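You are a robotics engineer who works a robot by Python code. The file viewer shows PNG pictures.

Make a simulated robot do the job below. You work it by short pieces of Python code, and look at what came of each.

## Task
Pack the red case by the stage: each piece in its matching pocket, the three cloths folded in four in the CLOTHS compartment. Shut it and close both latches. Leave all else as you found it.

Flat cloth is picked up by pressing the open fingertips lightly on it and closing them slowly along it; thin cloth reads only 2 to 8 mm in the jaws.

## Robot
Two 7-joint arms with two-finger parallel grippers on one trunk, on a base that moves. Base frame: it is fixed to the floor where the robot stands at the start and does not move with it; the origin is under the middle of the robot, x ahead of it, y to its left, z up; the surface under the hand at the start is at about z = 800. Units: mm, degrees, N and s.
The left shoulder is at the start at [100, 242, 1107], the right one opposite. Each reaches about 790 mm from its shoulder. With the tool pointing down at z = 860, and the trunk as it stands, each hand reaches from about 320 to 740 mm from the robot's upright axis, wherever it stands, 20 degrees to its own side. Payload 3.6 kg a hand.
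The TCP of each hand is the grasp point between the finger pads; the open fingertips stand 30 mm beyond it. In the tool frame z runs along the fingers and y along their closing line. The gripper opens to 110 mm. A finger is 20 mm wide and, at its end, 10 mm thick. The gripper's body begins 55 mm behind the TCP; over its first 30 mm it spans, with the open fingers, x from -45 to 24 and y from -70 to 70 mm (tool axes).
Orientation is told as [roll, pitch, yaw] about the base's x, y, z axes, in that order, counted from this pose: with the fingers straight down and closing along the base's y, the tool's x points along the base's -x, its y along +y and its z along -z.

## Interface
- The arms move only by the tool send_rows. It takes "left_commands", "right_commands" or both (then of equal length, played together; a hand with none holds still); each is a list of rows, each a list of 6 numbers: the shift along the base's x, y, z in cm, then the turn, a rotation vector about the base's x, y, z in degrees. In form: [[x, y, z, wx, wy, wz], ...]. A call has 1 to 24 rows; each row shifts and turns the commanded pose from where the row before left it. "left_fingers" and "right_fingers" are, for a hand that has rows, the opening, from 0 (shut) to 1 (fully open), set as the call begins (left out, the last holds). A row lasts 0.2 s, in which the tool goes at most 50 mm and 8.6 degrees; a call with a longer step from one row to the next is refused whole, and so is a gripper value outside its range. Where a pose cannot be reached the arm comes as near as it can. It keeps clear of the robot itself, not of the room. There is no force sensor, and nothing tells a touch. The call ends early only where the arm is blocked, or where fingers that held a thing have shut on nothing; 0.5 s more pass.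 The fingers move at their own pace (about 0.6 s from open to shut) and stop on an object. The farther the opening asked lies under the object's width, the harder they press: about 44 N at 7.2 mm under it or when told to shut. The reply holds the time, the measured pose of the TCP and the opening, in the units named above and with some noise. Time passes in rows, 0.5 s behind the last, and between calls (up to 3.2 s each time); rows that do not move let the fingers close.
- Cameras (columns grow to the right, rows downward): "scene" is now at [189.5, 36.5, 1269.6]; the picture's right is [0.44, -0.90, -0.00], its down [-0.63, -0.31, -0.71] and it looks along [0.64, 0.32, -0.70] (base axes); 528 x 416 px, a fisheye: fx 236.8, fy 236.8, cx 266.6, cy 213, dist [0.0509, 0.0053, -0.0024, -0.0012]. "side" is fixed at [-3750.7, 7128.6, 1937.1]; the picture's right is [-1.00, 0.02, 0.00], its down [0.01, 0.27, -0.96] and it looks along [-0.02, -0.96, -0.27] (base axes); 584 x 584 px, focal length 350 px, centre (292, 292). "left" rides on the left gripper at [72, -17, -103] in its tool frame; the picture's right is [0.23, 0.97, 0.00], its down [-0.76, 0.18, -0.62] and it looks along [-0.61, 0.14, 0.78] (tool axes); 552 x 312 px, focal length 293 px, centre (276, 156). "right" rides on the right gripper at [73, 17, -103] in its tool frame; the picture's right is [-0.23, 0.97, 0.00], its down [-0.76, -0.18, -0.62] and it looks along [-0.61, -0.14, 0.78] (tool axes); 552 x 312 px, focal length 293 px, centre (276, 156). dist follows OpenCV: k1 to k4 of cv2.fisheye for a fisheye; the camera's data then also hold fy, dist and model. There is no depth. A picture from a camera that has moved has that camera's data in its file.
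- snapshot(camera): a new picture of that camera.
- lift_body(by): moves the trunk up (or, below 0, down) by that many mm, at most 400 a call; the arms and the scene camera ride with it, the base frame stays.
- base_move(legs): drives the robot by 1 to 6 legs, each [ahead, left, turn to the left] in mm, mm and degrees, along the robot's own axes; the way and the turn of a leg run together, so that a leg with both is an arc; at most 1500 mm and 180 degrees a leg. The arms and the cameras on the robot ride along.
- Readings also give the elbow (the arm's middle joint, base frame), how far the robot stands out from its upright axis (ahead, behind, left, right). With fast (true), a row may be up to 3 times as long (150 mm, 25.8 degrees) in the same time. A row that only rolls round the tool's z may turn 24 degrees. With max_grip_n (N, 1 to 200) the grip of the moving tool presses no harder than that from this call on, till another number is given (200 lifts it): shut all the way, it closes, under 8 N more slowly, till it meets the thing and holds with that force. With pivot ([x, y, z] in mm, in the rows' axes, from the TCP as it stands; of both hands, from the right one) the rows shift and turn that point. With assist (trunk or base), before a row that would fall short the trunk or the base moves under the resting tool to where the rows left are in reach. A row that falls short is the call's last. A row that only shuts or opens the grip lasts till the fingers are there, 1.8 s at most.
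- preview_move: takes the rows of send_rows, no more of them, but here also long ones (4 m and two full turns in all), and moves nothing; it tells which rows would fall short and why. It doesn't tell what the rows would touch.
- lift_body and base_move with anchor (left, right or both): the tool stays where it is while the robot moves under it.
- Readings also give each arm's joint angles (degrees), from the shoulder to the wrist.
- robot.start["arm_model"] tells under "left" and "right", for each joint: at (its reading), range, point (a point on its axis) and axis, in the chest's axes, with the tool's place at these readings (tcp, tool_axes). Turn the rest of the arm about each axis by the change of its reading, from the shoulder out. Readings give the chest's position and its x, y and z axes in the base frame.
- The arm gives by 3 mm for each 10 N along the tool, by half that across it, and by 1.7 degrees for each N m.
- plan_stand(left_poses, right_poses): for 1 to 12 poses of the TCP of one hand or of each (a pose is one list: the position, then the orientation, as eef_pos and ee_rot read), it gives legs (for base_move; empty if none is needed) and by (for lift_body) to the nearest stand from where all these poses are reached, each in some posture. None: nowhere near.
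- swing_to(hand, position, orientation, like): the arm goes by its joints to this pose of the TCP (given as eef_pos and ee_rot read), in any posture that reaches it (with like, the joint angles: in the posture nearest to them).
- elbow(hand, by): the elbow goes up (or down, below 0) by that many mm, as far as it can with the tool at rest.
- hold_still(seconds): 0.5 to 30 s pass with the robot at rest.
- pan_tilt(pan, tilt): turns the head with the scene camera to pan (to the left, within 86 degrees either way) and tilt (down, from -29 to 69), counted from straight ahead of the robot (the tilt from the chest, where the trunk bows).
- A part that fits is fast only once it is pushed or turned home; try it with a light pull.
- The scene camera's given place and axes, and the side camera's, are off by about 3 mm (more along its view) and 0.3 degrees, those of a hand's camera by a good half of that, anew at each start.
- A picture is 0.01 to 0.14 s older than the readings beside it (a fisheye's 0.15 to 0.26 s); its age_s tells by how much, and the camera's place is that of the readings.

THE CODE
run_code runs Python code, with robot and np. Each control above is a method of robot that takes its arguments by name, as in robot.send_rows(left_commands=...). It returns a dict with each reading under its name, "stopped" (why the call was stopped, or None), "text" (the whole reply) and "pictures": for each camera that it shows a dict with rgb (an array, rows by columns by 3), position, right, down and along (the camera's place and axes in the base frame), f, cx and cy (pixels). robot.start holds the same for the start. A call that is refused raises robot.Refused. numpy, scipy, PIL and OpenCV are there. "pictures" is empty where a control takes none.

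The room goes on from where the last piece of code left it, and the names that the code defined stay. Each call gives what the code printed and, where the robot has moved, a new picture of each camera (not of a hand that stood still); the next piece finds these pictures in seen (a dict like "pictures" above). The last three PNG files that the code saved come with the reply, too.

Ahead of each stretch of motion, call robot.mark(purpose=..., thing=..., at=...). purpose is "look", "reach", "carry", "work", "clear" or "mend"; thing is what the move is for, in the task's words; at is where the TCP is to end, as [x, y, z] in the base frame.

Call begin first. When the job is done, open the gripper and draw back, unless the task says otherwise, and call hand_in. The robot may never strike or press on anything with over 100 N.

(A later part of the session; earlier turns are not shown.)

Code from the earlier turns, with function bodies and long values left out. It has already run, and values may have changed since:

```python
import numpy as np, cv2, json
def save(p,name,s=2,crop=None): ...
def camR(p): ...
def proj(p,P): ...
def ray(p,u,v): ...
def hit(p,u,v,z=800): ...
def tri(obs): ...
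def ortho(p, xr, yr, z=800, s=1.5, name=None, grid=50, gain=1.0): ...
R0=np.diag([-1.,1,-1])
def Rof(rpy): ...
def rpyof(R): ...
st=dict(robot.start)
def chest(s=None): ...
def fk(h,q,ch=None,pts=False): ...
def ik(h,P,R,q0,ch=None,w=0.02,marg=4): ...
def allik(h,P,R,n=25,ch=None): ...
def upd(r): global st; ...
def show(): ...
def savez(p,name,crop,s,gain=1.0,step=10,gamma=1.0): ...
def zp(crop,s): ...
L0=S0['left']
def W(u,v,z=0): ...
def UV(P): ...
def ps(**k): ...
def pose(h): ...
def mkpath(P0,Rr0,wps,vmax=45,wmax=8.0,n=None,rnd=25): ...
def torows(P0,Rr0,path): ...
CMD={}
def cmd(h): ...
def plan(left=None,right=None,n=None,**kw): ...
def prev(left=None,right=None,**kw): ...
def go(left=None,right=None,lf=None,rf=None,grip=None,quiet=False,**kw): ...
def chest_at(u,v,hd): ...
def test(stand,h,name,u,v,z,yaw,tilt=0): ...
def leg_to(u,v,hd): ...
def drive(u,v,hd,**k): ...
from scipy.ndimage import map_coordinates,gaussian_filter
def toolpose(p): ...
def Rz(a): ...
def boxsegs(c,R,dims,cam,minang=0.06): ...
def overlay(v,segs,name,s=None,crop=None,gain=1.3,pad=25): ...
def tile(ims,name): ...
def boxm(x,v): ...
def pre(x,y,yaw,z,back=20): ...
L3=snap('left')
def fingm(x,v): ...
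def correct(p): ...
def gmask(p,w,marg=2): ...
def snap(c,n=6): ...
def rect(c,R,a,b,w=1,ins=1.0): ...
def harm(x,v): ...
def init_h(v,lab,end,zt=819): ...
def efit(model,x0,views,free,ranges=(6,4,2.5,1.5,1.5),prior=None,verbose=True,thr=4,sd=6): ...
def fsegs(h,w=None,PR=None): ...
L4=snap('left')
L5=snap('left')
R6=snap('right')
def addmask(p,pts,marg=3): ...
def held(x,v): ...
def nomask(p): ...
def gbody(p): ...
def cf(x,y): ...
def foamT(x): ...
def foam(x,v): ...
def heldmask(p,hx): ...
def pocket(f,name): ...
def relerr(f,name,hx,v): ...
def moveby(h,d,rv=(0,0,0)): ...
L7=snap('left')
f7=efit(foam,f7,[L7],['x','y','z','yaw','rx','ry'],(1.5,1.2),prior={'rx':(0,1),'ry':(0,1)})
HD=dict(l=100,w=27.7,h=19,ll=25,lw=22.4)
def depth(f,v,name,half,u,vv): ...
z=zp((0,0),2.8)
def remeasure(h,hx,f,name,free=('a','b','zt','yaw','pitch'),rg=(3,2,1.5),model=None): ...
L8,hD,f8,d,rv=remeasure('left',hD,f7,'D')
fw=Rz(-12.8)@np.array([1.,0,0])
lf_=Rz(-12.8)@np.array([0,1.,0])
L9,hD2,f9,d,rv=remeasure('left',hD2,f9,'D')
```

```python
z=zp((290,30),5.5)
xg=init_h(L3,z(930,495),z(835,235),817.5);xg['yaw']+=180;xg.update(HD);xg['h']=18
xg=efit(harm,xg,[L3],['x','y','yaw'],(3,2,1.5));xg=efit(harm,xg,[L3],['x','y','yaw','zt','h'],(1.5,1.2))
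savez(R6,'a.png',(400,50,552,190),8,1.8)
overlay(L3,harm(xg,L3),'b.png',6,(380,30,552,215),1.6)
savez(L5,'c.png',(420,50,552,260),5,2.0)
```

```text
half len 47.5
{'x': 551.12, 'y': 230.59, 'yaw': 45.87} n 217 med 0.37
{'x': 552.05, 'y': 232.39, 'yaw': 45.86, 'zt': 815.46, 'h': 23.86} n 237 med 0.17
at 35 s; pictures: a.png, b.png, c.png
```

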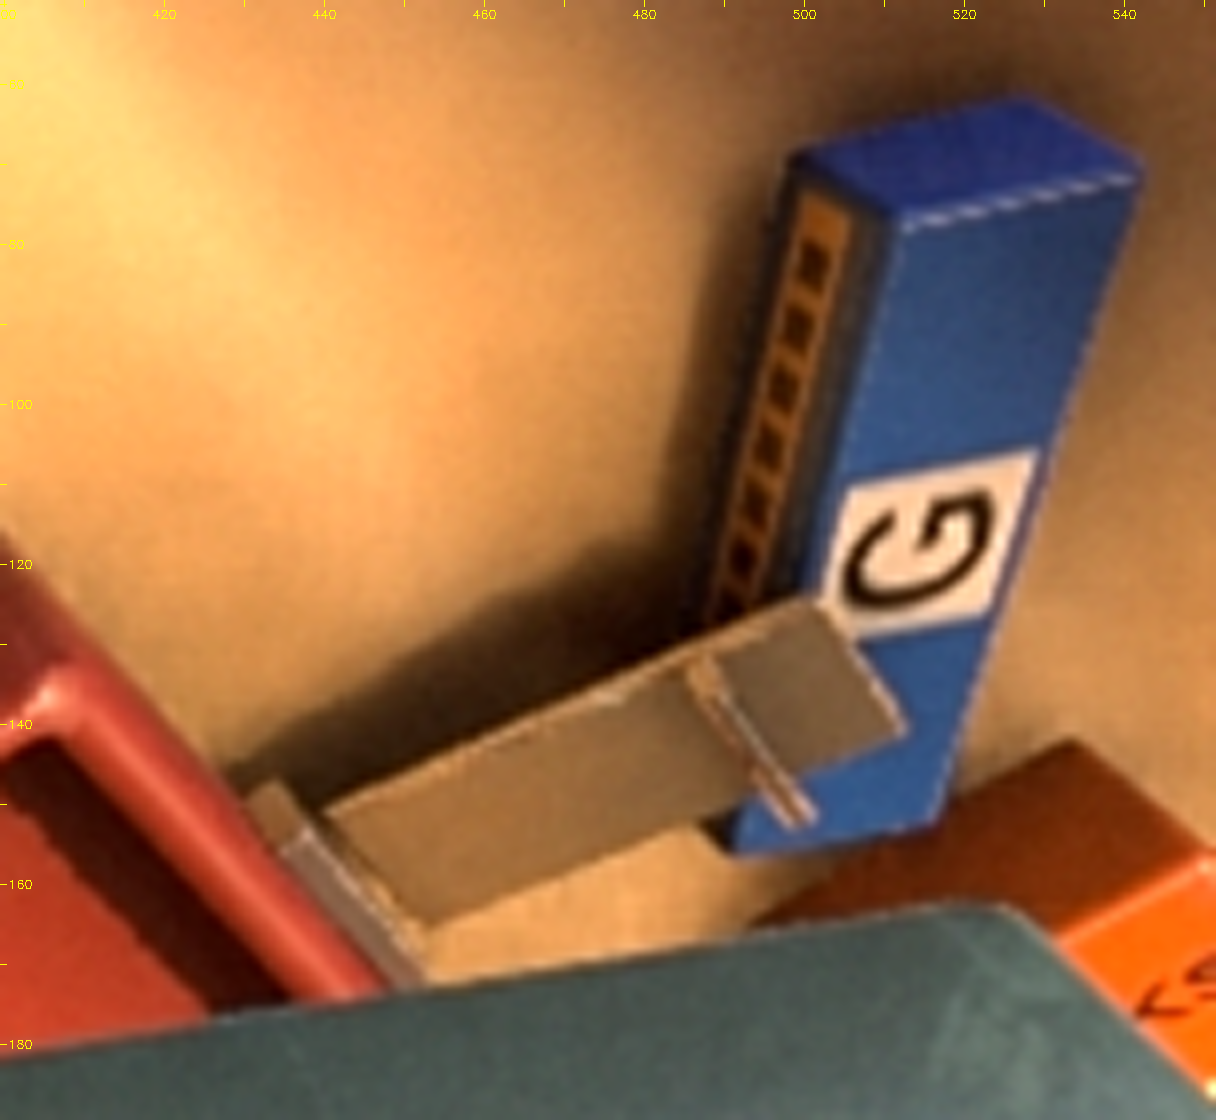

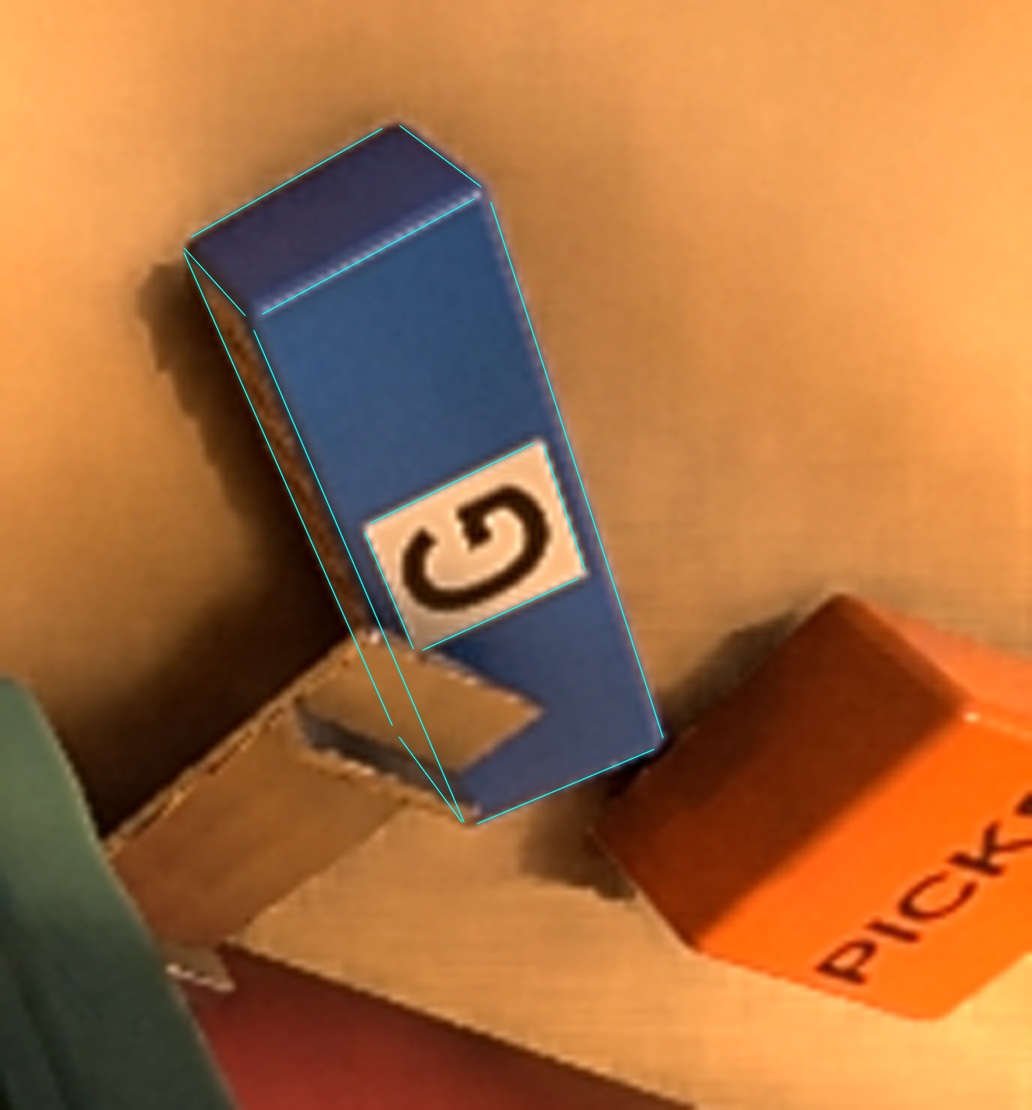

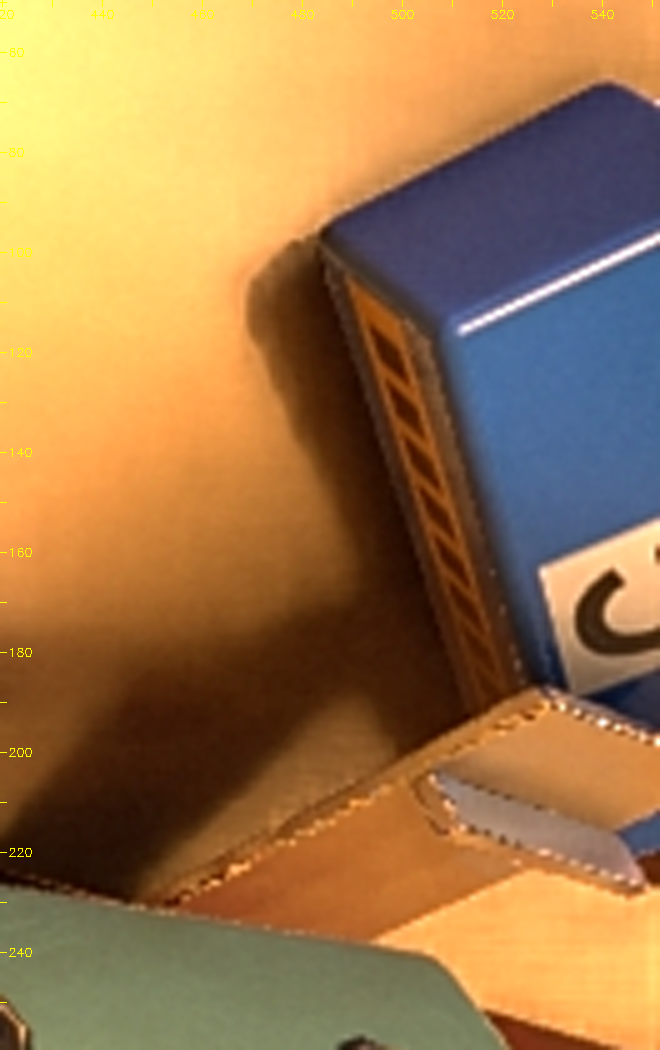

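```python
for nm,ob in (('tipR',[(L3,441.5,135.3),(L5,528.5,187.5)]),('tipR3',[(L3,441.5,135.3),(L5,528.5,187.5),(R6,501.4,124.5)]),('tipL',[(L3,470,148.2),(R6,512.9,140.8)]),('hookL',[(L3,458.7,165.8),(L5,548.1,227.5)]),('hookbaseR',[(L3,429,147),(L5,506,204)])):
    X,e=tri(ob);print(nm,X.round(1),UV(X).round(1),'in G frame',(Rz(-45.9)@(X-[551.5,231.5,0])).round(1),e)
xg2=efit(harm,{**xg,'h':20,'zt':817},[L3,L5,L4],['x','y','yaw','zt','h'],(3,2,1.5,1.2))
print(hit(L3,470,148.2,822),hit(L3,441.5,135.3,822))
```

```text
tipR [560.5 216.4 827.4] [506.7 322.9 827.4] in G frame [ -4.6 -17.  827.4] [array([-0.1,  0.1]), array([ 0.2, -0.2])]
tipR3 [558.1 212.4 830.2] [505.1 318.6 830.2] in G frame [ -9.1 -18.  830.2] [array([-1.6, -1.1]), array([ 0.2, -0.6]), array([0.8, 1.4])]
tipL [563.3 238.1 832.8] [505.1 344.8 832.8] in G frame [ 13.   -3.9 832.8] [array([-1.8, -1.7]), array([1. , 1.6])]
hookL [581.9 240.4 834.4] [522.9 350.7 834.4] in G frame [ 27.6 -15.6 834.4] [array([-0.3,  0.2]), array([ 0.4, -0.3])]
hookbaseR [572.6 211.4 828.7] [519.5 320.4 828.7] in G frame [ 2.000e-01 -2.920e+01  8.287e+02] [array([-0.7,  0.6]), array([ 1.1, -0.9])]
{'x': 549.41, 'y': 227.03, 'yaw': 46.05, 'zt': 822.07, 'h': 20.85} n 565 med 0.33
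[570.94604257 250.77179955 822.        ] [563.36538765 220.70269609 822.        ]
at 35 s; pictures: none, as the robot has not moved
```

```python
def fingers(h,w,grip=None,n=1):
    a={h+'_commands':[[0]*6]*n,h+'_fingers':w/110}
    if grip: a['max_grip_n']=grip
    r=upd(robot.send_rows(**a));print(h,'w',st[h+'_grip_width'],st[h+'_eef_pos'],'t',st['time_s']);return r
robot.mark(purpose='clear',thing='harmonica D',at=(cmd('left')[0]+[0,0,50]).tolist())
fingers('left',44)
L10=snap('left');L10['mask2']=None
x=efit(harm,dict(x=765,y=465.5,zt=845,yaw=-12.8,**HD),[L10],['x','y','zt','yaw'],(3,2,1.5,1.2))
x=efit(harm,{**x,'pitch':0,'roll':0},[L10],['x','y','zt','yaw','pitch'],(1.5,1.2))
print('D vs pocket',(Rz(12.8)@(np.array([x['x'],x['y'],x['zt']])-pocket(f9,'D'))).round(2))
savez(L10,'a.png',(150,0,420,210),5,1.3)
```

```text
left w 44.0 [765.4, 464.6, 867.6] t 35.7
{'x': 765.46, 'y': 465.81, 'zt': 845.62, 'yaw': -12.25} n 276 med 0.18
{'x': 765.65, 'y': 465.84, 'zt': 845.27, 'yaw': -12.4, 'pitch': -0.57} n 277 med 0.16
D vs pocket [2.13 0.54 9.9 ]
at 36 s; pictures: scene, left, side, a.png
```

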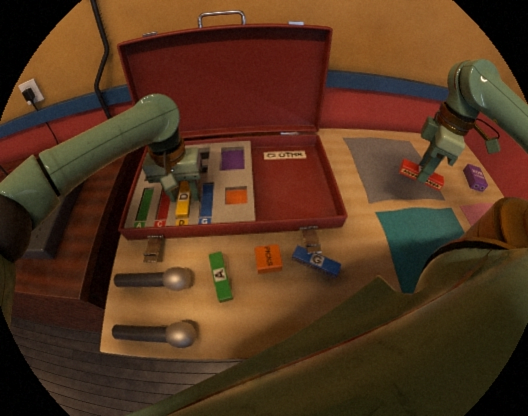

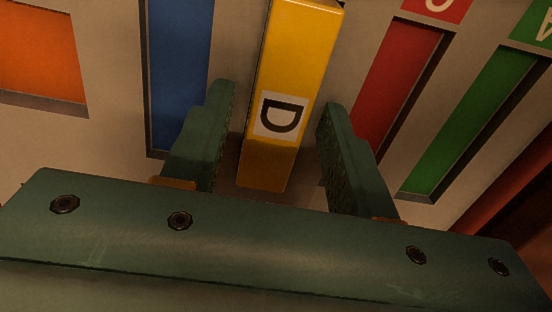

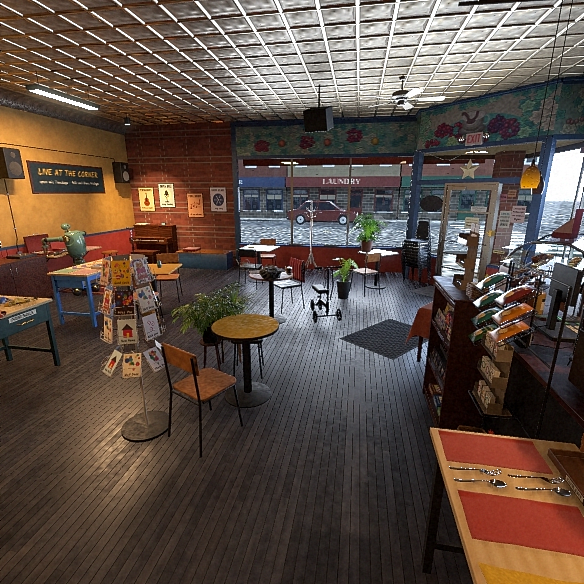

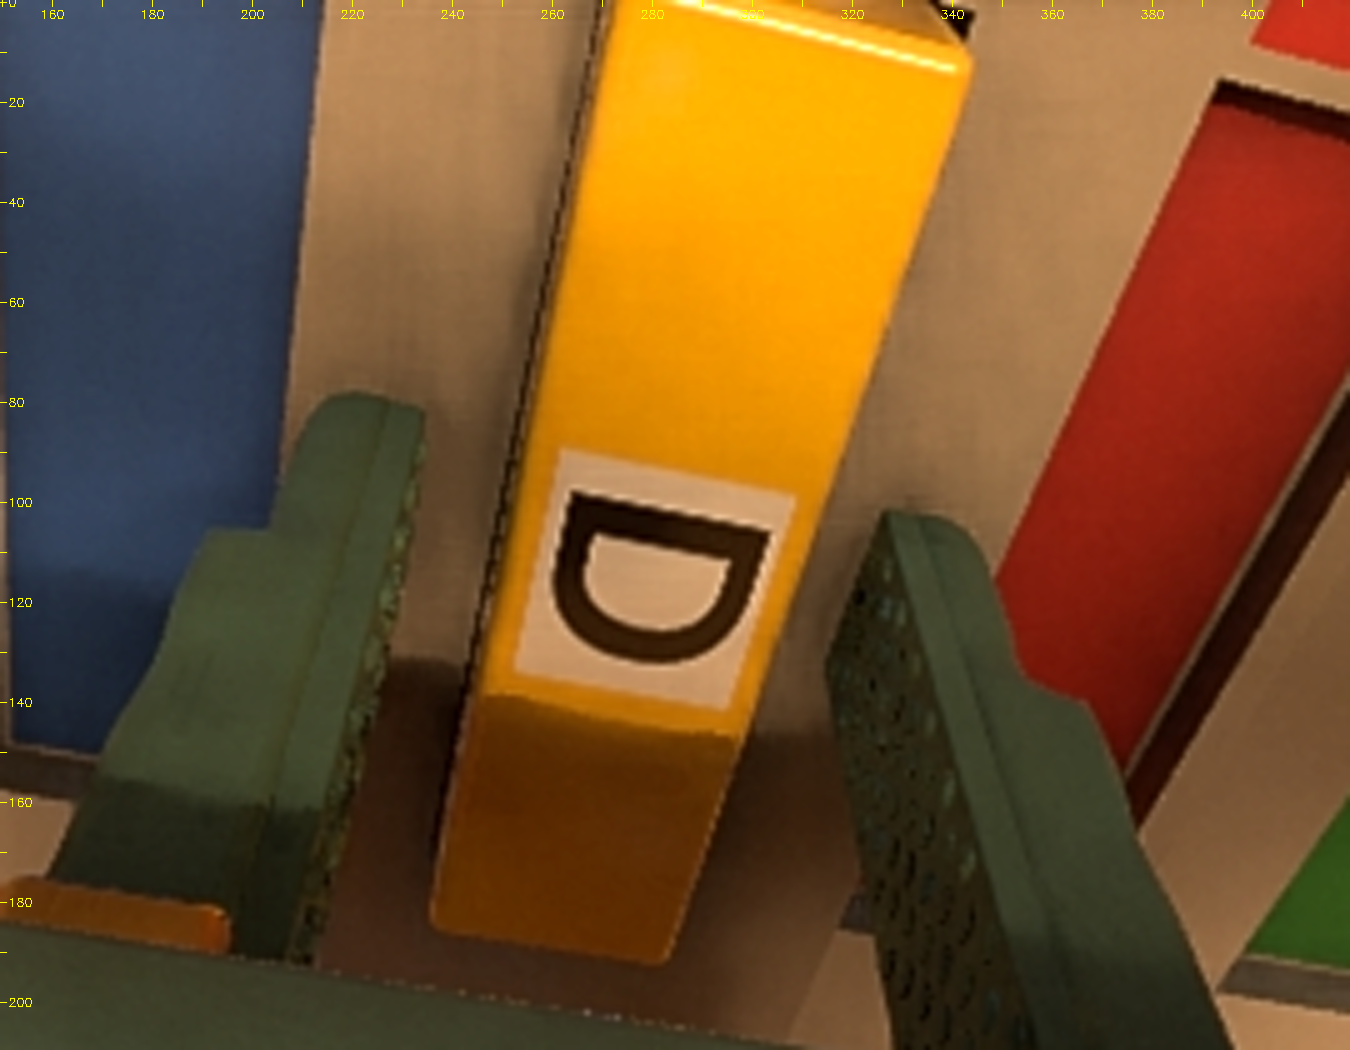

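```python
gG=np.array([550.5,229.5,0])+Rz(46)@[-24,0,0]
P=cmd('left')[0]
wl=[(P+[0,0,55],None),(gG+[25,25,935],[0,0,40]),(gG+[0,0,890],[0,0,46])]
t=prev(left=wl)
robot.mark(purpose='reach',thing='harmonica G',at=(gG+[0,0,838]).tolist())
if 'short' not in t:
    go(left=wl)
    L11=snap('left')
    xg=efit(harm,dict(x=550.5,y=229.5,zt=818,yaw=46,**HD),[L11],['x','y','yaw'],(8,5,3,2))
    xg=efit(harm,xg,[L11],['x','y','yaw','zt'],(2,1.5,1.2))
    overlay(L11,harm(xg,L11),'a.png',4,(120,0,460,220))
```

```text
11 left hand would fall short: row 9, 10, 11 (row 9: joint 2 at its end (1 is at the shoulder); short by 31.0 mm and 5.0 degrees; no clear posture reaches the last pose from here; it does with the base -71.0 mm ahead and -71.0 to the left; it does with the tool turned by [-15.0, 0.0, 0.0] degrees about the base axes; with assist the robot looks for a place from which the rows are in reach)
at 36 s; pictures: scene, side
```

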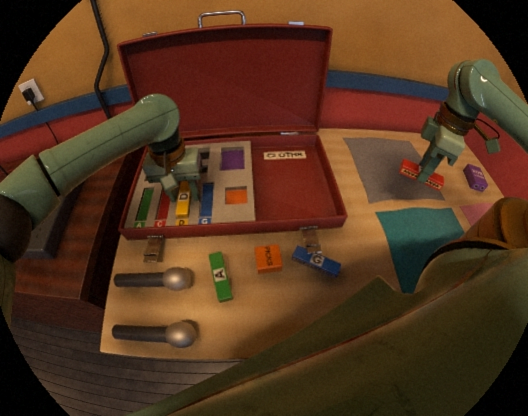

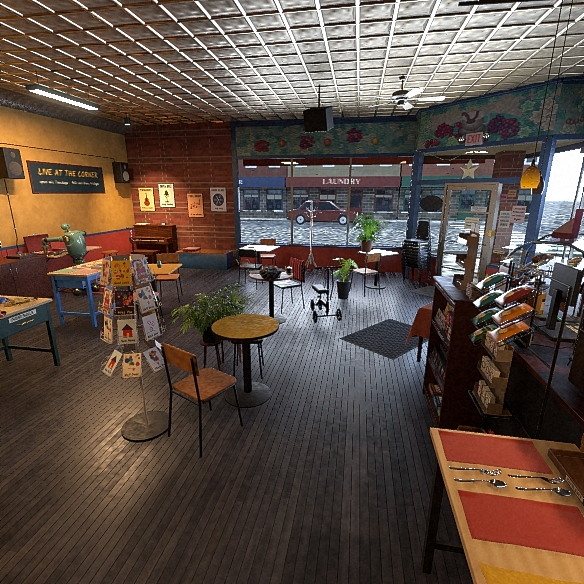

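```python
xa=efit(harm,dict(x=576,y=421.5,zt=818,yaw=0.5,**HD),[L0],['x','y','yaw'],(3,2,1.5))
gA=np.array([xa['x'],xa['y'],0])+Rz(xa['yaw'])@[-8,0,0]
wl=[(P+[0,0,55],None),(gA+[10,0,925],[0,0,xa['yaw']]),(gA+[0,0,885],None)]
t=prev(left=wl)
prev(left=[(P+[0,0,55],None),([585,320,920],[0,0,-8.6]),([585,320,845],None)])
robot.mark(purpose='reach',thing='harmonica A',at=(gA+[0,0,838]).tolist())
if 'short' not in t:
    go(left=wl)
    L11=snap('left')
    xa=efit(harm,xa,[L11],['x','y','yaw'],(8,5,3,2))
    xa=efit(harm,xa,[L11],['x','y','yaw','zt'],(2,1.5,1.2))
    overlay(L11,harm(xa,L11),'a.png',4,(120,0,460,220))
```

```text
{'x': 575.3, 'y': 422.18, 'yaw': 0.05} n 96 med 0.15
8 every row is in reach
10 every row is in reach
left [566.3, 420.8, 885.4] [0.1, 0.2, 0.0] err [-1.  -1.4  0.4] w 44.0 q [115, 2, -106, 114, 120, -86, 120] t 37.7
{'x': 576.88, 'y': 424.32, 'yaw': -0.68} n 180 med 0.17
{'x': 577.55, 'y': 424.41, 'yaw': -0.72, 'zt': 817.52} n 134 med 0.06
at 38 s; pictures: scene, left, side, a.png
```

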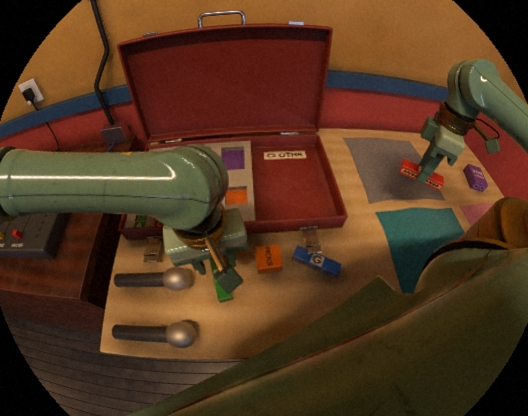

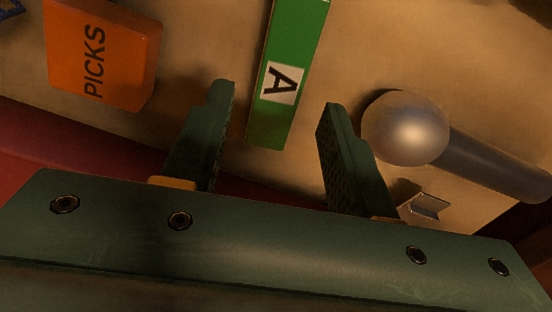

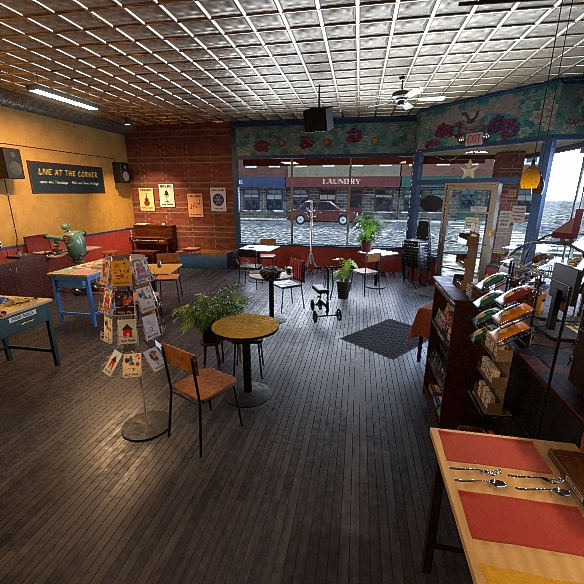

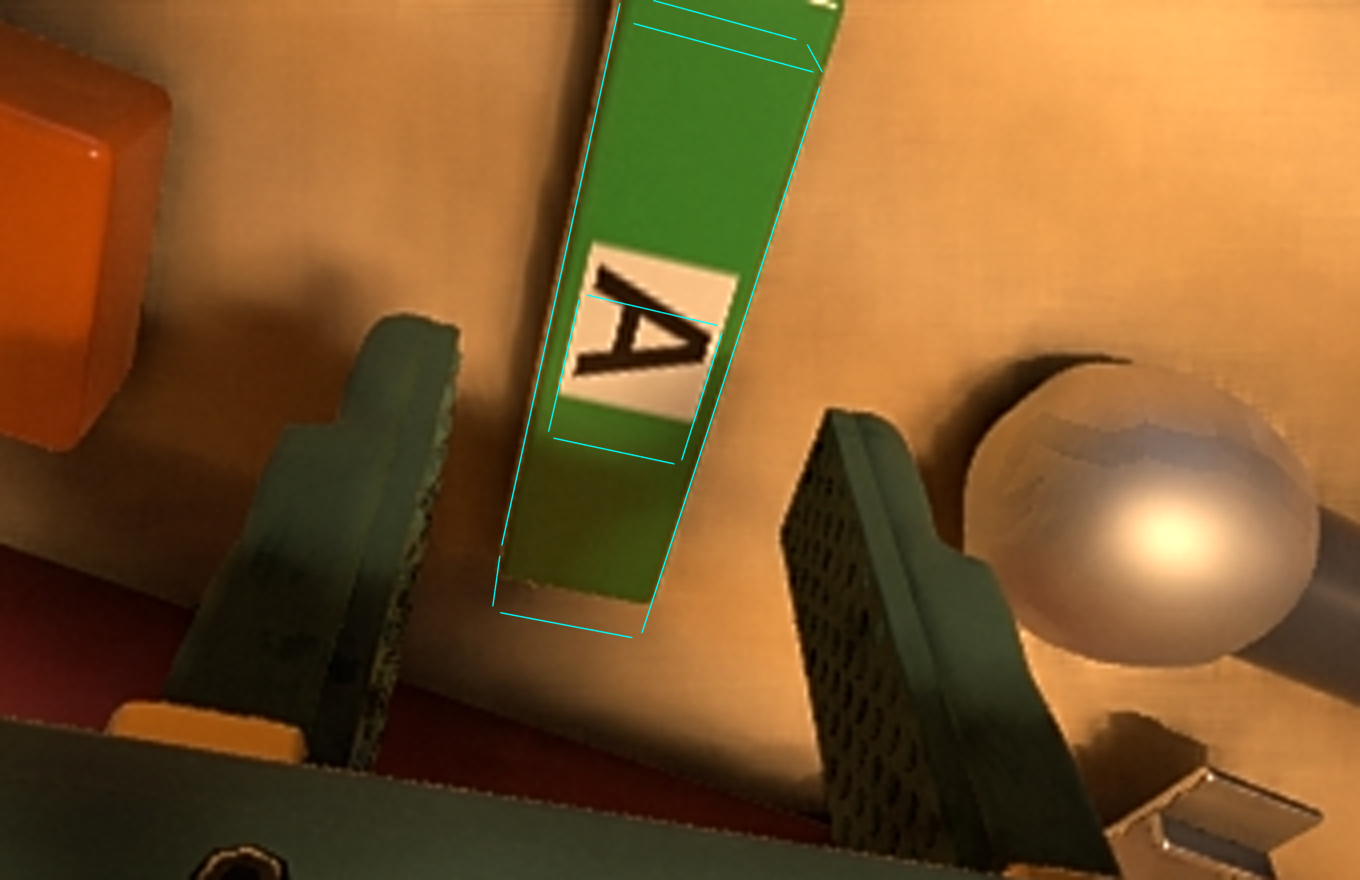

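```python
xa=efit(harm,init_h(L11,(281.5,82.5),(264,147.5),818),[L11],['x','y','yaw'],(3,2,1.5))
xa=efit(harm,xa,[L11],['x','y','yaw','zt'],(1.5,1.2))
overlay(L11,harm(xa,L11),'a.png',3,(120,0,460,220))
def cerr(h): return np.array(st[h+'_eef_pos'])-cmd(h)[0]
gA=np.array([xa['x'],xa['y'],xa['zt']+21])+Rz(xa['yaw'])@[-8,0,0];print(gA,cerr('left'))
```

```text
half len 50.9
{'x': 569.35, 'y': 424.42, 'yaw': -0.66} n 228 med 0.1
{'x': 569.59, 'y': 424.52, 'yaw': -0.68, 'zt': 817.46} n 180 med 0.04
[561.59116172 424.61413987 838.46086488] [-1.00270316 -1.37746445  0.4       ]
at 38 s; pictures: a.png
```

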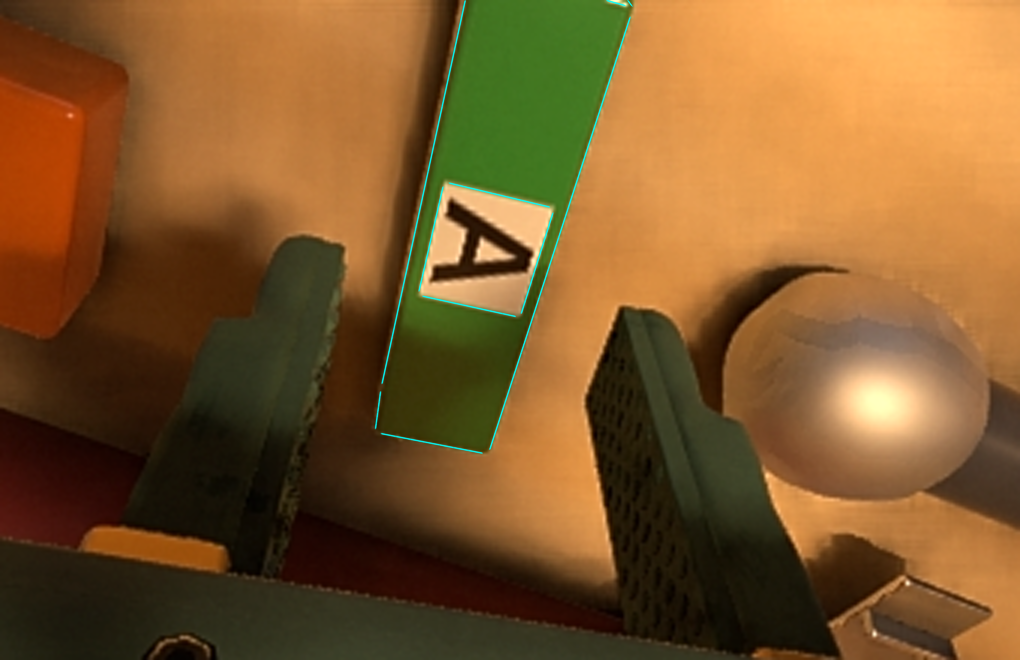

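```python
def sync(h): CMD[h]=pose(h)
sync('left')
go(left=[(gA+[0,0,22],[0,0,xa['yaw']]),(gA+[0,0,.3],None)],vmax=30)
fingers('left',0,25)
v=snap('left');hA=efit(held,dict(a=8,b=.6,zt=-21,yaw=0,pitch=0,roll=0,**HD),[nomask(v)],['a','b','zt','yaw'],(4,3,2,1.5))
BIAS=np.array([1.7,0.3,0])
def hoverpose(f,name,hx,up,bias=BIAS,dyaw=0):
    c,Rf=foamT(f);Rt=Rz(f['yaw']-hx['yaw']+dyaw)
    P=pocket(f,name)+Rf@bias+[0,0,up]-Rt@[hx['a'],hx['b'],hx['zt']-hx['h']]
    return P,Rt@R0
assert st['left_grip_width']>24
Ph,Rh=hoverpose(f9,'A',hA,4.5)
robot.mark(purpose='carry',thing='harmonica A',at=Ph.tolist())
wl=[(gA+[0,0,78],None),(Ph+[0,0,38],Rh),(Ph,None)]
t=prev(left=wl)
if 'short' not in t:
    go(left=wl,vmax=40)
    L12,hA,f12,d,rv=remeasure('left',hA,f9,'A',rg=(6,4,2,1.5))
    overlay(L12,foam(f12,L12)+held(hA,L12),'a.png',2.8,(0,0,552,240))
```

```text
left [562.0, 424.8, 838.9] [-0.2, -0.2, -0.5] err [0.4 0.2 0.1] w 44.0 q [109, 2, -110, 114, 111, -83, 121] t 38.8
left w 27.0 [562.7, 424.6, 839.4] t 40.9
{'a': 8.3, 'b': 0.64, 'zt': -20.53, 'yaw': -0.59} n 216 med 0.07
10 every row is in reach
left [780.7, 566.7, 878.6] [-0.2, -0.2, -12.3] err [ 0.7 -1.4  0.2] w 27.0 q [103, 12, -98, 70, 123, -100, 63] t 44.2
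{'a': 7.99, 'b': 0.62, 'zt': -20.02, 'yaw': -0.27, 'pitch': 0.29} n 239 med 0.11
{'x': 763.18, 'y': 465.52, 'z': 836.2, 'yaw': -12.8, 'rx': -0.57, 'ry': -0.24} n 303 med 0.07
to go (along,across,up) [-2.55  0.7  -4.73] turn [-0.41 -0.39 -0.26]
at 44 s; pictures: scene, left, side, a.png
```

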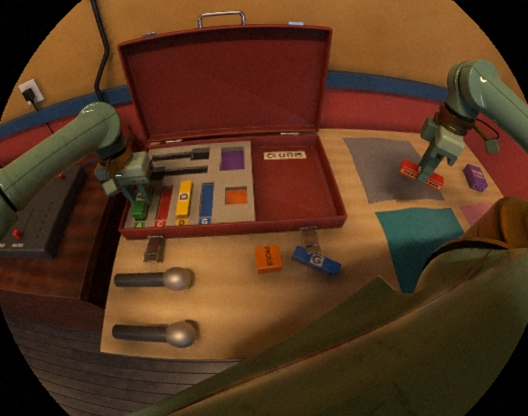

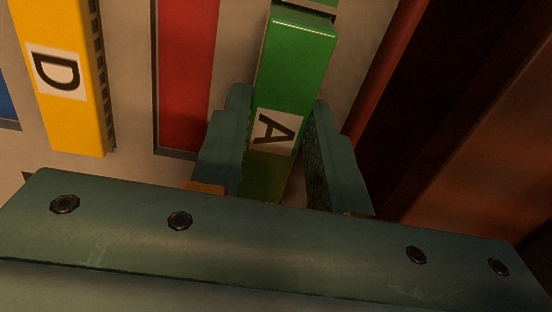

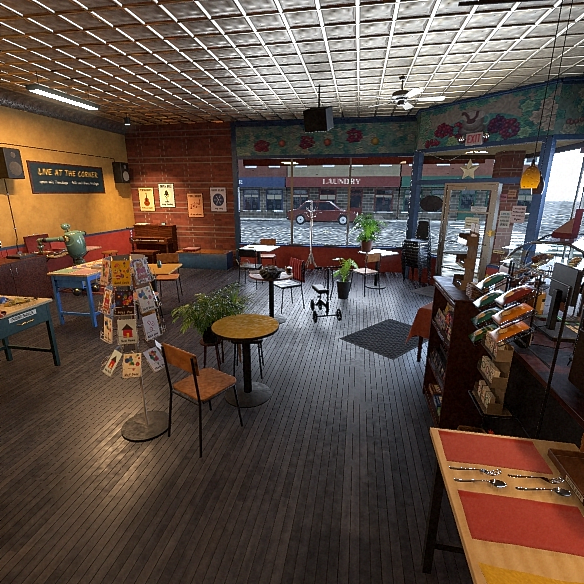

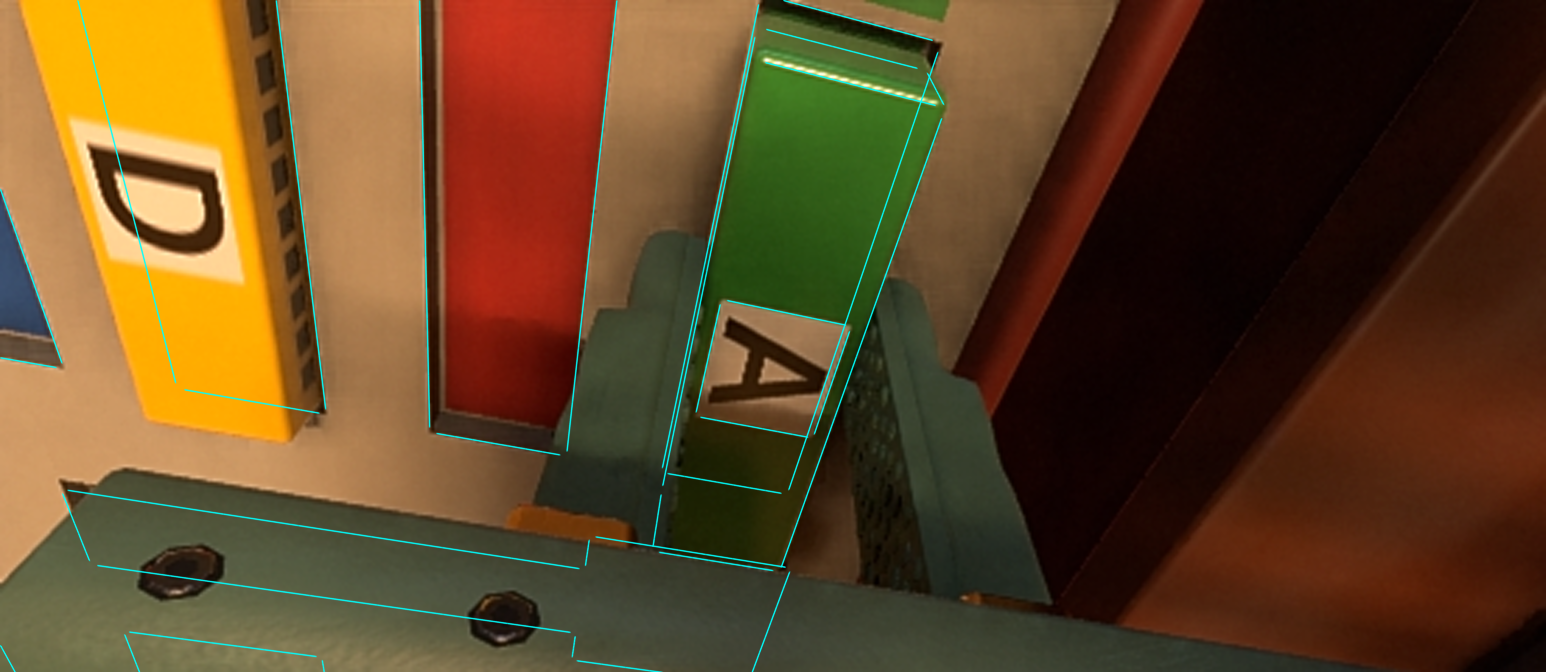

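```python
def neargap(v,f,name,zb,half=51,hw=10,plot=None):
    c,R=foamT(f);p0=pocket(f,name);a=np.arange(-half-6,-half+14,.2);b=np.linspace(-hw,hw,21)
    P=p0+a[:,None,None]*R[:,0]+b[None,:,None]*R[:,1];uv=proj(v,P)
    pr=np.stack([map_coordinates(v['rgb'][...,k].astype(float),[uv[...,1],uv[...,0]],order=1,cval=np.nan) for k in range(3)],-1);pr=np.nanmean(pr,1)
    cam=R.T@(v['position']-p0)
    for aa,col in list(zip(a,pr))[::2]: print(round(aa,1),'at piece bottom',round(cam[0]+(aa-cam[0])*(cam[2]-zb)/cam[2],1),col.round(0))
neargap(L12,f12,'A',4.7)
```

```text
code40:5: RuntimeWarning: Mean of empty slice
  pr=np.stack([map_coordinates(v['rgb'][...,k].astype(float),[uv[...,1],uv[...,0]],order=1,cval=np.nan) for k in range(3)],-1);pr=np.nanmean(pr,1)
-57.0 at piece bottom -57.6 [nan nan nan]
-56.6 at piece bottom -57.2 [nan nan nan]
-56.2 at piece bottom -56.9 [nan nan nan]
-55.8 at piece bottom -56.5 [60. 85. 31.]
-55.4 at piece bottom -56.1 [60. 86. 32.]
-55.0 at piece bottom -55.7 [60. 84. 31.]
-54.6 at piece bottom -55.3 [61. 81. 29.]
-54.2 at piece bottom -54.9 [74. 80. 34.]
-53.8 at piece bottom -54.5 [106.  92.  53.]
-53.4 at piece bottom -54.1 [119.  92.  58.]
-53.0 at piece bottom -53.8 [120.  89.  57.]
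-52.6 at piece bottom -53.4 [120.  88.  56.]
-52.2 at piece bottom -53.0 [119.  88.  56.]
-51.8 at piece bottom -52.6 [120.  90.  59.]
-51.4 at piece bottom -52.2 [116.  91.  64.]
-51.0 at piece bottom -51.8 [64. 48. 26.]
-50.6 at piece bottom -51.4 [23. 17.  2.]
-50.2 at piece bottom -51.1 [16. 17.  3.]
-49.8 at piece bottom -50.7 [16. 20.  3.]
-49.4 at piece bottom -50.3 [21. 29.  6.]
-49.0 at piece bottom -49.9 [31. 41. 12.]
-48.6 at piece bottom -49.5 [47. 58. 24.]
-48.2 at piece bottom -49.1 [66. 75. 38.]
-47.8 at piece bottom -48.7 [66. 75. 36.]
-47.4 at piece bottom -48.3 [67. 76. 36.]
-47.0 at piece bottom -48.0 [66. 77. 35.]
-46.6 at piece bottom -47.6 [66. 77. 35.]
-46.2 at piece bottom -47.2 [66. 78. 36.]
-45.8 at piece bottom -46.8 [65. 80. 36.]
-45.4 at piece bottom -46.4 [65. 81. 36.]
-45.0 at piece bottom -46.0 [65. 82. 37.]
-44.6 at piece bottom -45.6 [64. 85. 38.]
-44.2 at piece bottom -45.3 [60. 86. 37.]
-43.8 at piece bottom -44.9 [54. 87. 34.]
-43.4 at piece bottom -44.5 [60. 99. 43.]
-43.0 at piece bottom -44.1 [ 68. 106.  47.]
-42.6 at piece bottom -43.7 [ 77. 105.  44.]
-42.2 at piece bottom -43.3 [133. 147.  85.]
-41.8 at piece bottom -42.9 [178. 185. 123.]
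-41.4 at piece bottom -42.5 [104. 120.  56.]
-41.0 at piece bottom -42.2 [60. 89. 24.]
-40.6 at piece bottom -41.8 [53. 91. 25.]
-40.2 at piece bottom -41.4 [52. 94. 26.]
-39.8 at piece bottom -41.0 [51. 94. 26.]
-39.4 at piece bottom -40.6 [51. 94. 26.]
-39.0 at piece bottom -40.2 [50. 93. 26.]
-38.6 at piece bottom -39.8 [50. 93. 26.]
-38.2 at piece bottom -39.4 [50. 93. 26.]
-37.8 at piece bottom -39.1 [49. 92. 26.]
-37.4 at piece bottom -38.7 [49. 91. 25.]
at 44 s; pictures: none, as the robot has not moved
```

```python
BIAS=np.array([2.25,0.3,0])
def insert(h,f,d,rv,down,bias=None,first=1.0):
    c,Rf=foamT(f);e=d+Rf@(BIAS if bias is None else bias);e0=cerr(h);print('corr',(Rf.T@[e[0],e[1],0]).round(2))
    P,R=moveby(h,[e[0],e[1],-first],[0,0,rv[2]]);path=[(P,R),(P-[0,0,1.0],R),(P-[0,0,(down-first)*.55],R),(P-[0,0,down-first],R)]
    r=upd(robot.send_rows(**{h+'_commands':torows(*cmd(h),path)}));CMD[h]=path[-1]
    print(st[h+'_eef_pos'],'give',(cerr(h)-e0).round(1))
insert('left',f12,d,rv,11.4)
L13,hA2,f13,d,rv=remeasure('left',hA,f12,'A')
savez(L13,'a.png',(200,0,400,120),6,1.5)
```

```text
corr [-0.28  0.96  0.01]
[781.1, 568.1, 866.9] give [ 0.5  0.4 -0.3]
{'a': 7.93, 'b': 0.61, 'zt': -19.91, 'yaw': -0.17, 'pitch': 0.39} n 222 med 0.12
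{'x': 762.92, 'y': 465.83, 'z': 836.37, 'yaw': -12.8, 'rx': -0.38, 'ry': -0.15} n 273 med 0.07
to go (along,across,up) [-2.44 -0.78  7.67] turn [-0.17 -0.39 -0.42]
at 45 s; pictures: scene, left, side, a.png
```

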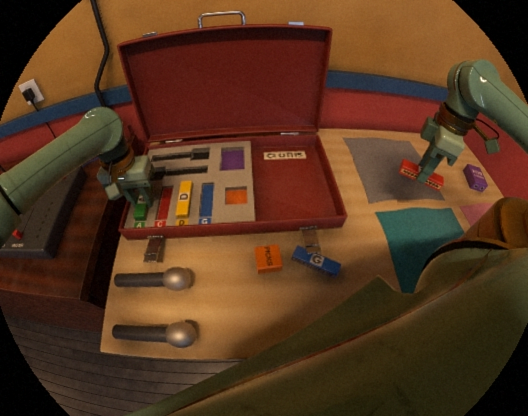

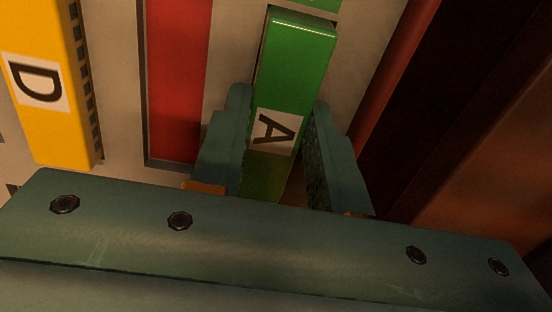

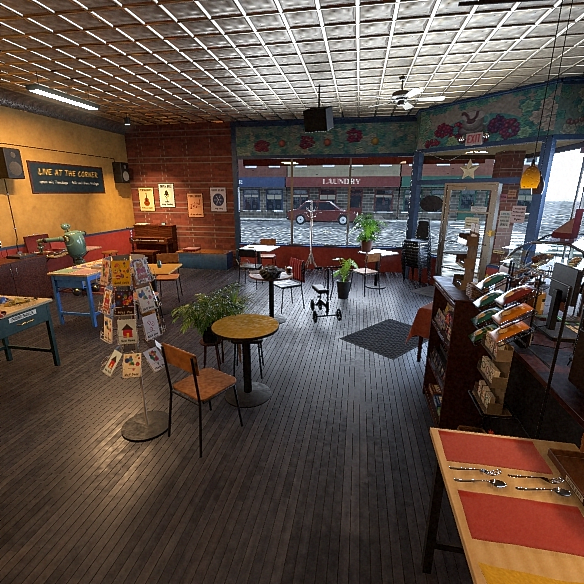

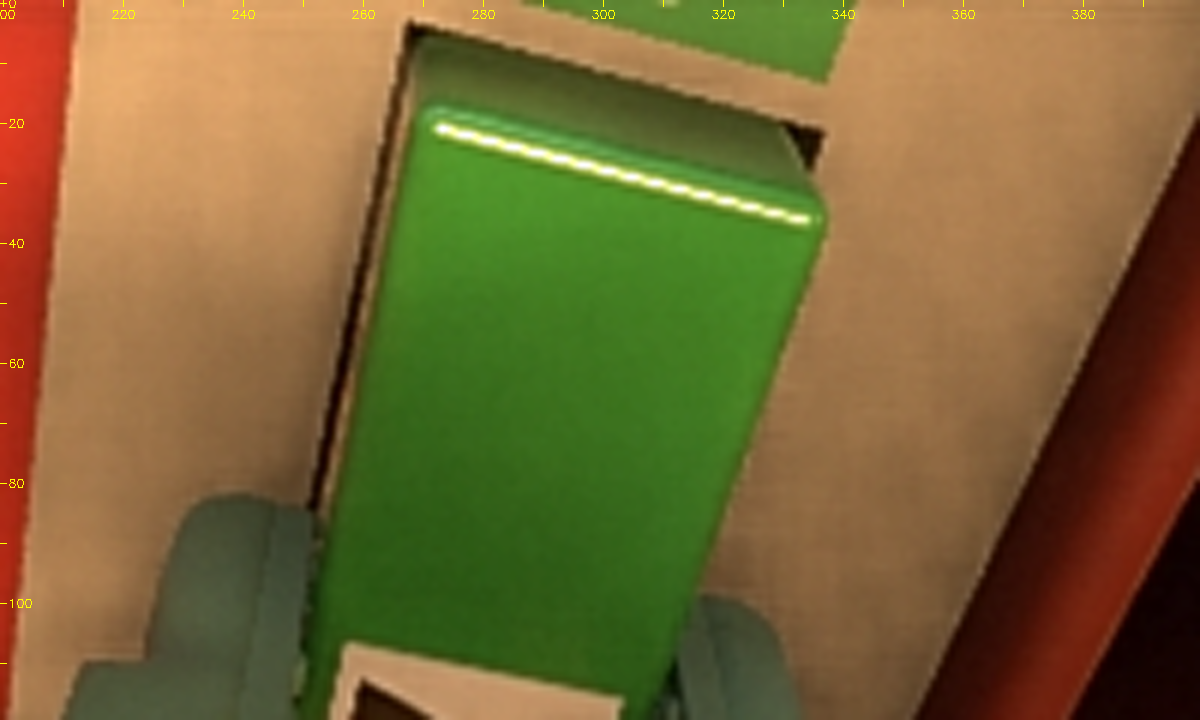

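```python
def box(x,v):
    R=Rz(x['yaw']);top=np.array([x['x'],x['y'],x['zt']]);S=boxsegs(top-R[:,2]*x['h']/2,R,[x['l'],x['w'],x['h']],v['position'])
    return S
xp=efit(box,dict(x=579.5,y=322,zt=827,h=28,l=50,w=50,yaw=-9.3),[L11],['x','y','yaw'],(6,4,2.5,1.5))
xp=efit(box,xp,[L11],['x','y','yaw','l','w','h'],(2,1.5))
overlay(L11,box(xp,L11),'a.png',5,(0,0,220,150))
robot.mark(purpose='clear',thing='harmonica A',at=(cmd('left')[0]+[0,0,50]).tolist())
fingers('left',42)
P=cmd('left')[0];gP=np.array([xp['x'],xp['y'],0]);Pp=gP+Rz(xp['yaw'])@[-8,0,0]+[0,0,895]
wl=[(P+[0,0,55],None),(Pp+[15,15,30],[0,0,xp['yaw']]),(Pp,None)]
t=prev(left=wl)
```

```text
{'x': 575.66, 'y': 320.62, 'yaw': -9.31} n 230 med 0.22
{'x': 575.64, 'y': 320.64, 'yaw': -9.14, 'l': 49.91, 'w': 49.87, 'h': 27.26} n 228 med 0.17
left w 42.2 [780.4, 568.1, 866.6] t 46.0
11 every row is in reach
at 46 s; pictures: scene, left, side, a.png
```

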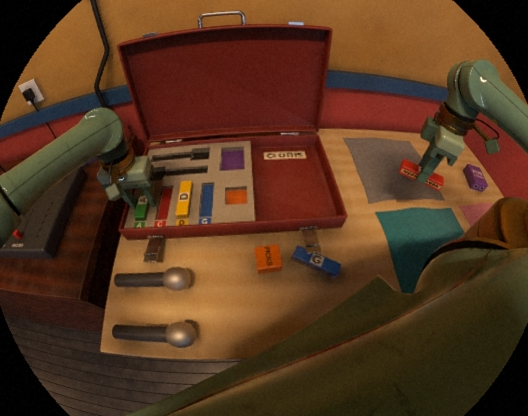

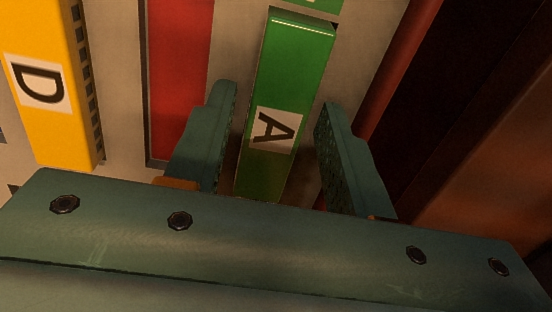

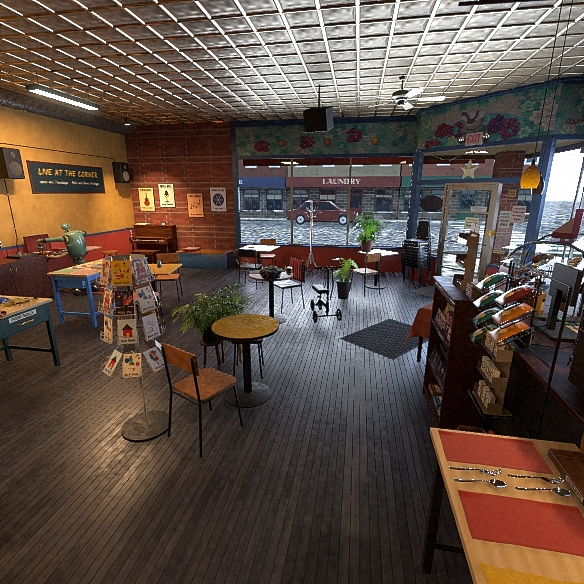

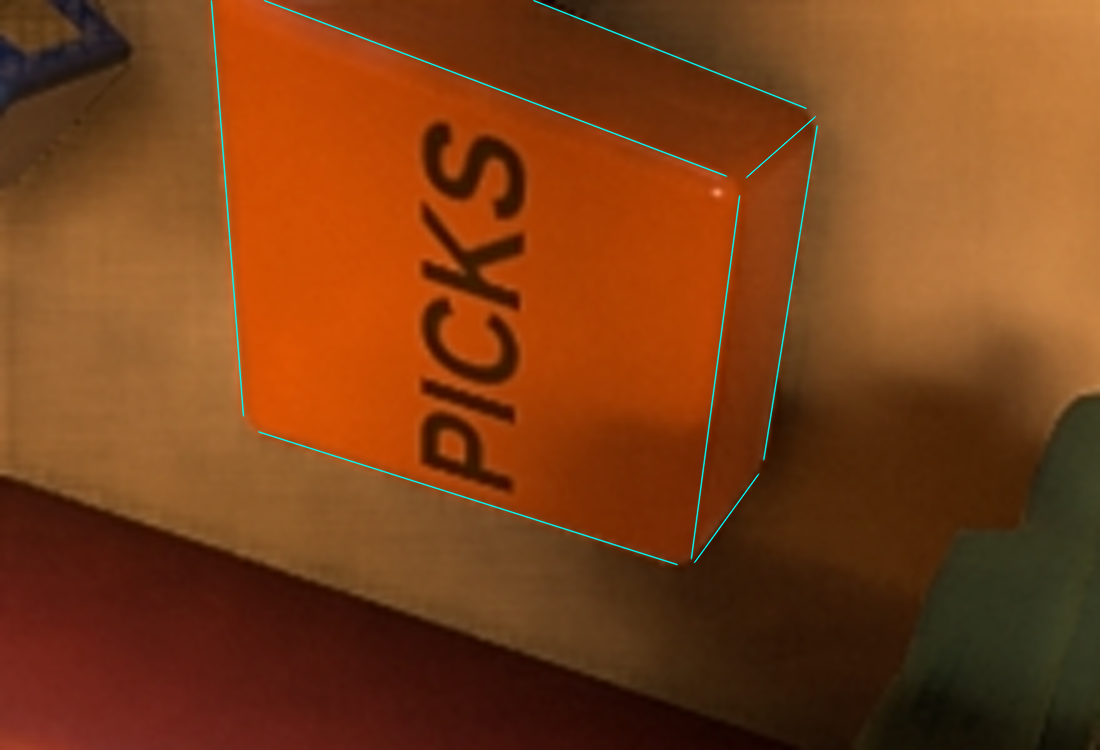

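```python
robot.mark(purpose='reach',thing='PICKS box',at=(gP+[0,0,846]).tolist())
go(left=wl)
L14=snap('left')
xp=efit(box,{**xp,'l':50,'w':50},[L14],['x','y','yaw'],(6,4,2.5,1.5))
xp=efit(box,xp,[L14],['x','y','yaw','zt','h'],(2,1.5))
xg=efit(harm,dict(x=xp['x']-29,y=xp['y']-89.5,zt=818,yaw=46,**HD),[L14],['x','y','yaw'],(8,5,3,2))
overlay(L14,box(xp,L14)+harm(xg,L14),'a.png',3.5,(0,0,420,220))
cg=np.array([xg['x'],xg['y'],0])+Rz(xg['yaw'])@[50,14,0];print(Rz(-xp['yaw'])@(cg-[xp['x'],xp['y'],0]))
```

```text
left [568.5, 321.6, 895.2] [-0.1, 0.0, -9.1] err [ 0.8 -0.3  0.2] w 42.2 q [114, -15, -103, 97, 125, -88, 112] t 49.3
{'x': 575.65, 'y': 321.87, 'yaw': -9.25} n 165 med 0.15
{'x': 575.94, 'y': 321.94, 'yaw': -9.03, 'zt': 826.28, 'h': 27.17} n 168 med 0.11
{'x': 545.13, 'y': 230.63, 'yaw': 46.71} n 205 med 0.56
[  0.47775098 -45.80677255   0.        ]
at 49 s; pictures: scene, left, side, a.png
```

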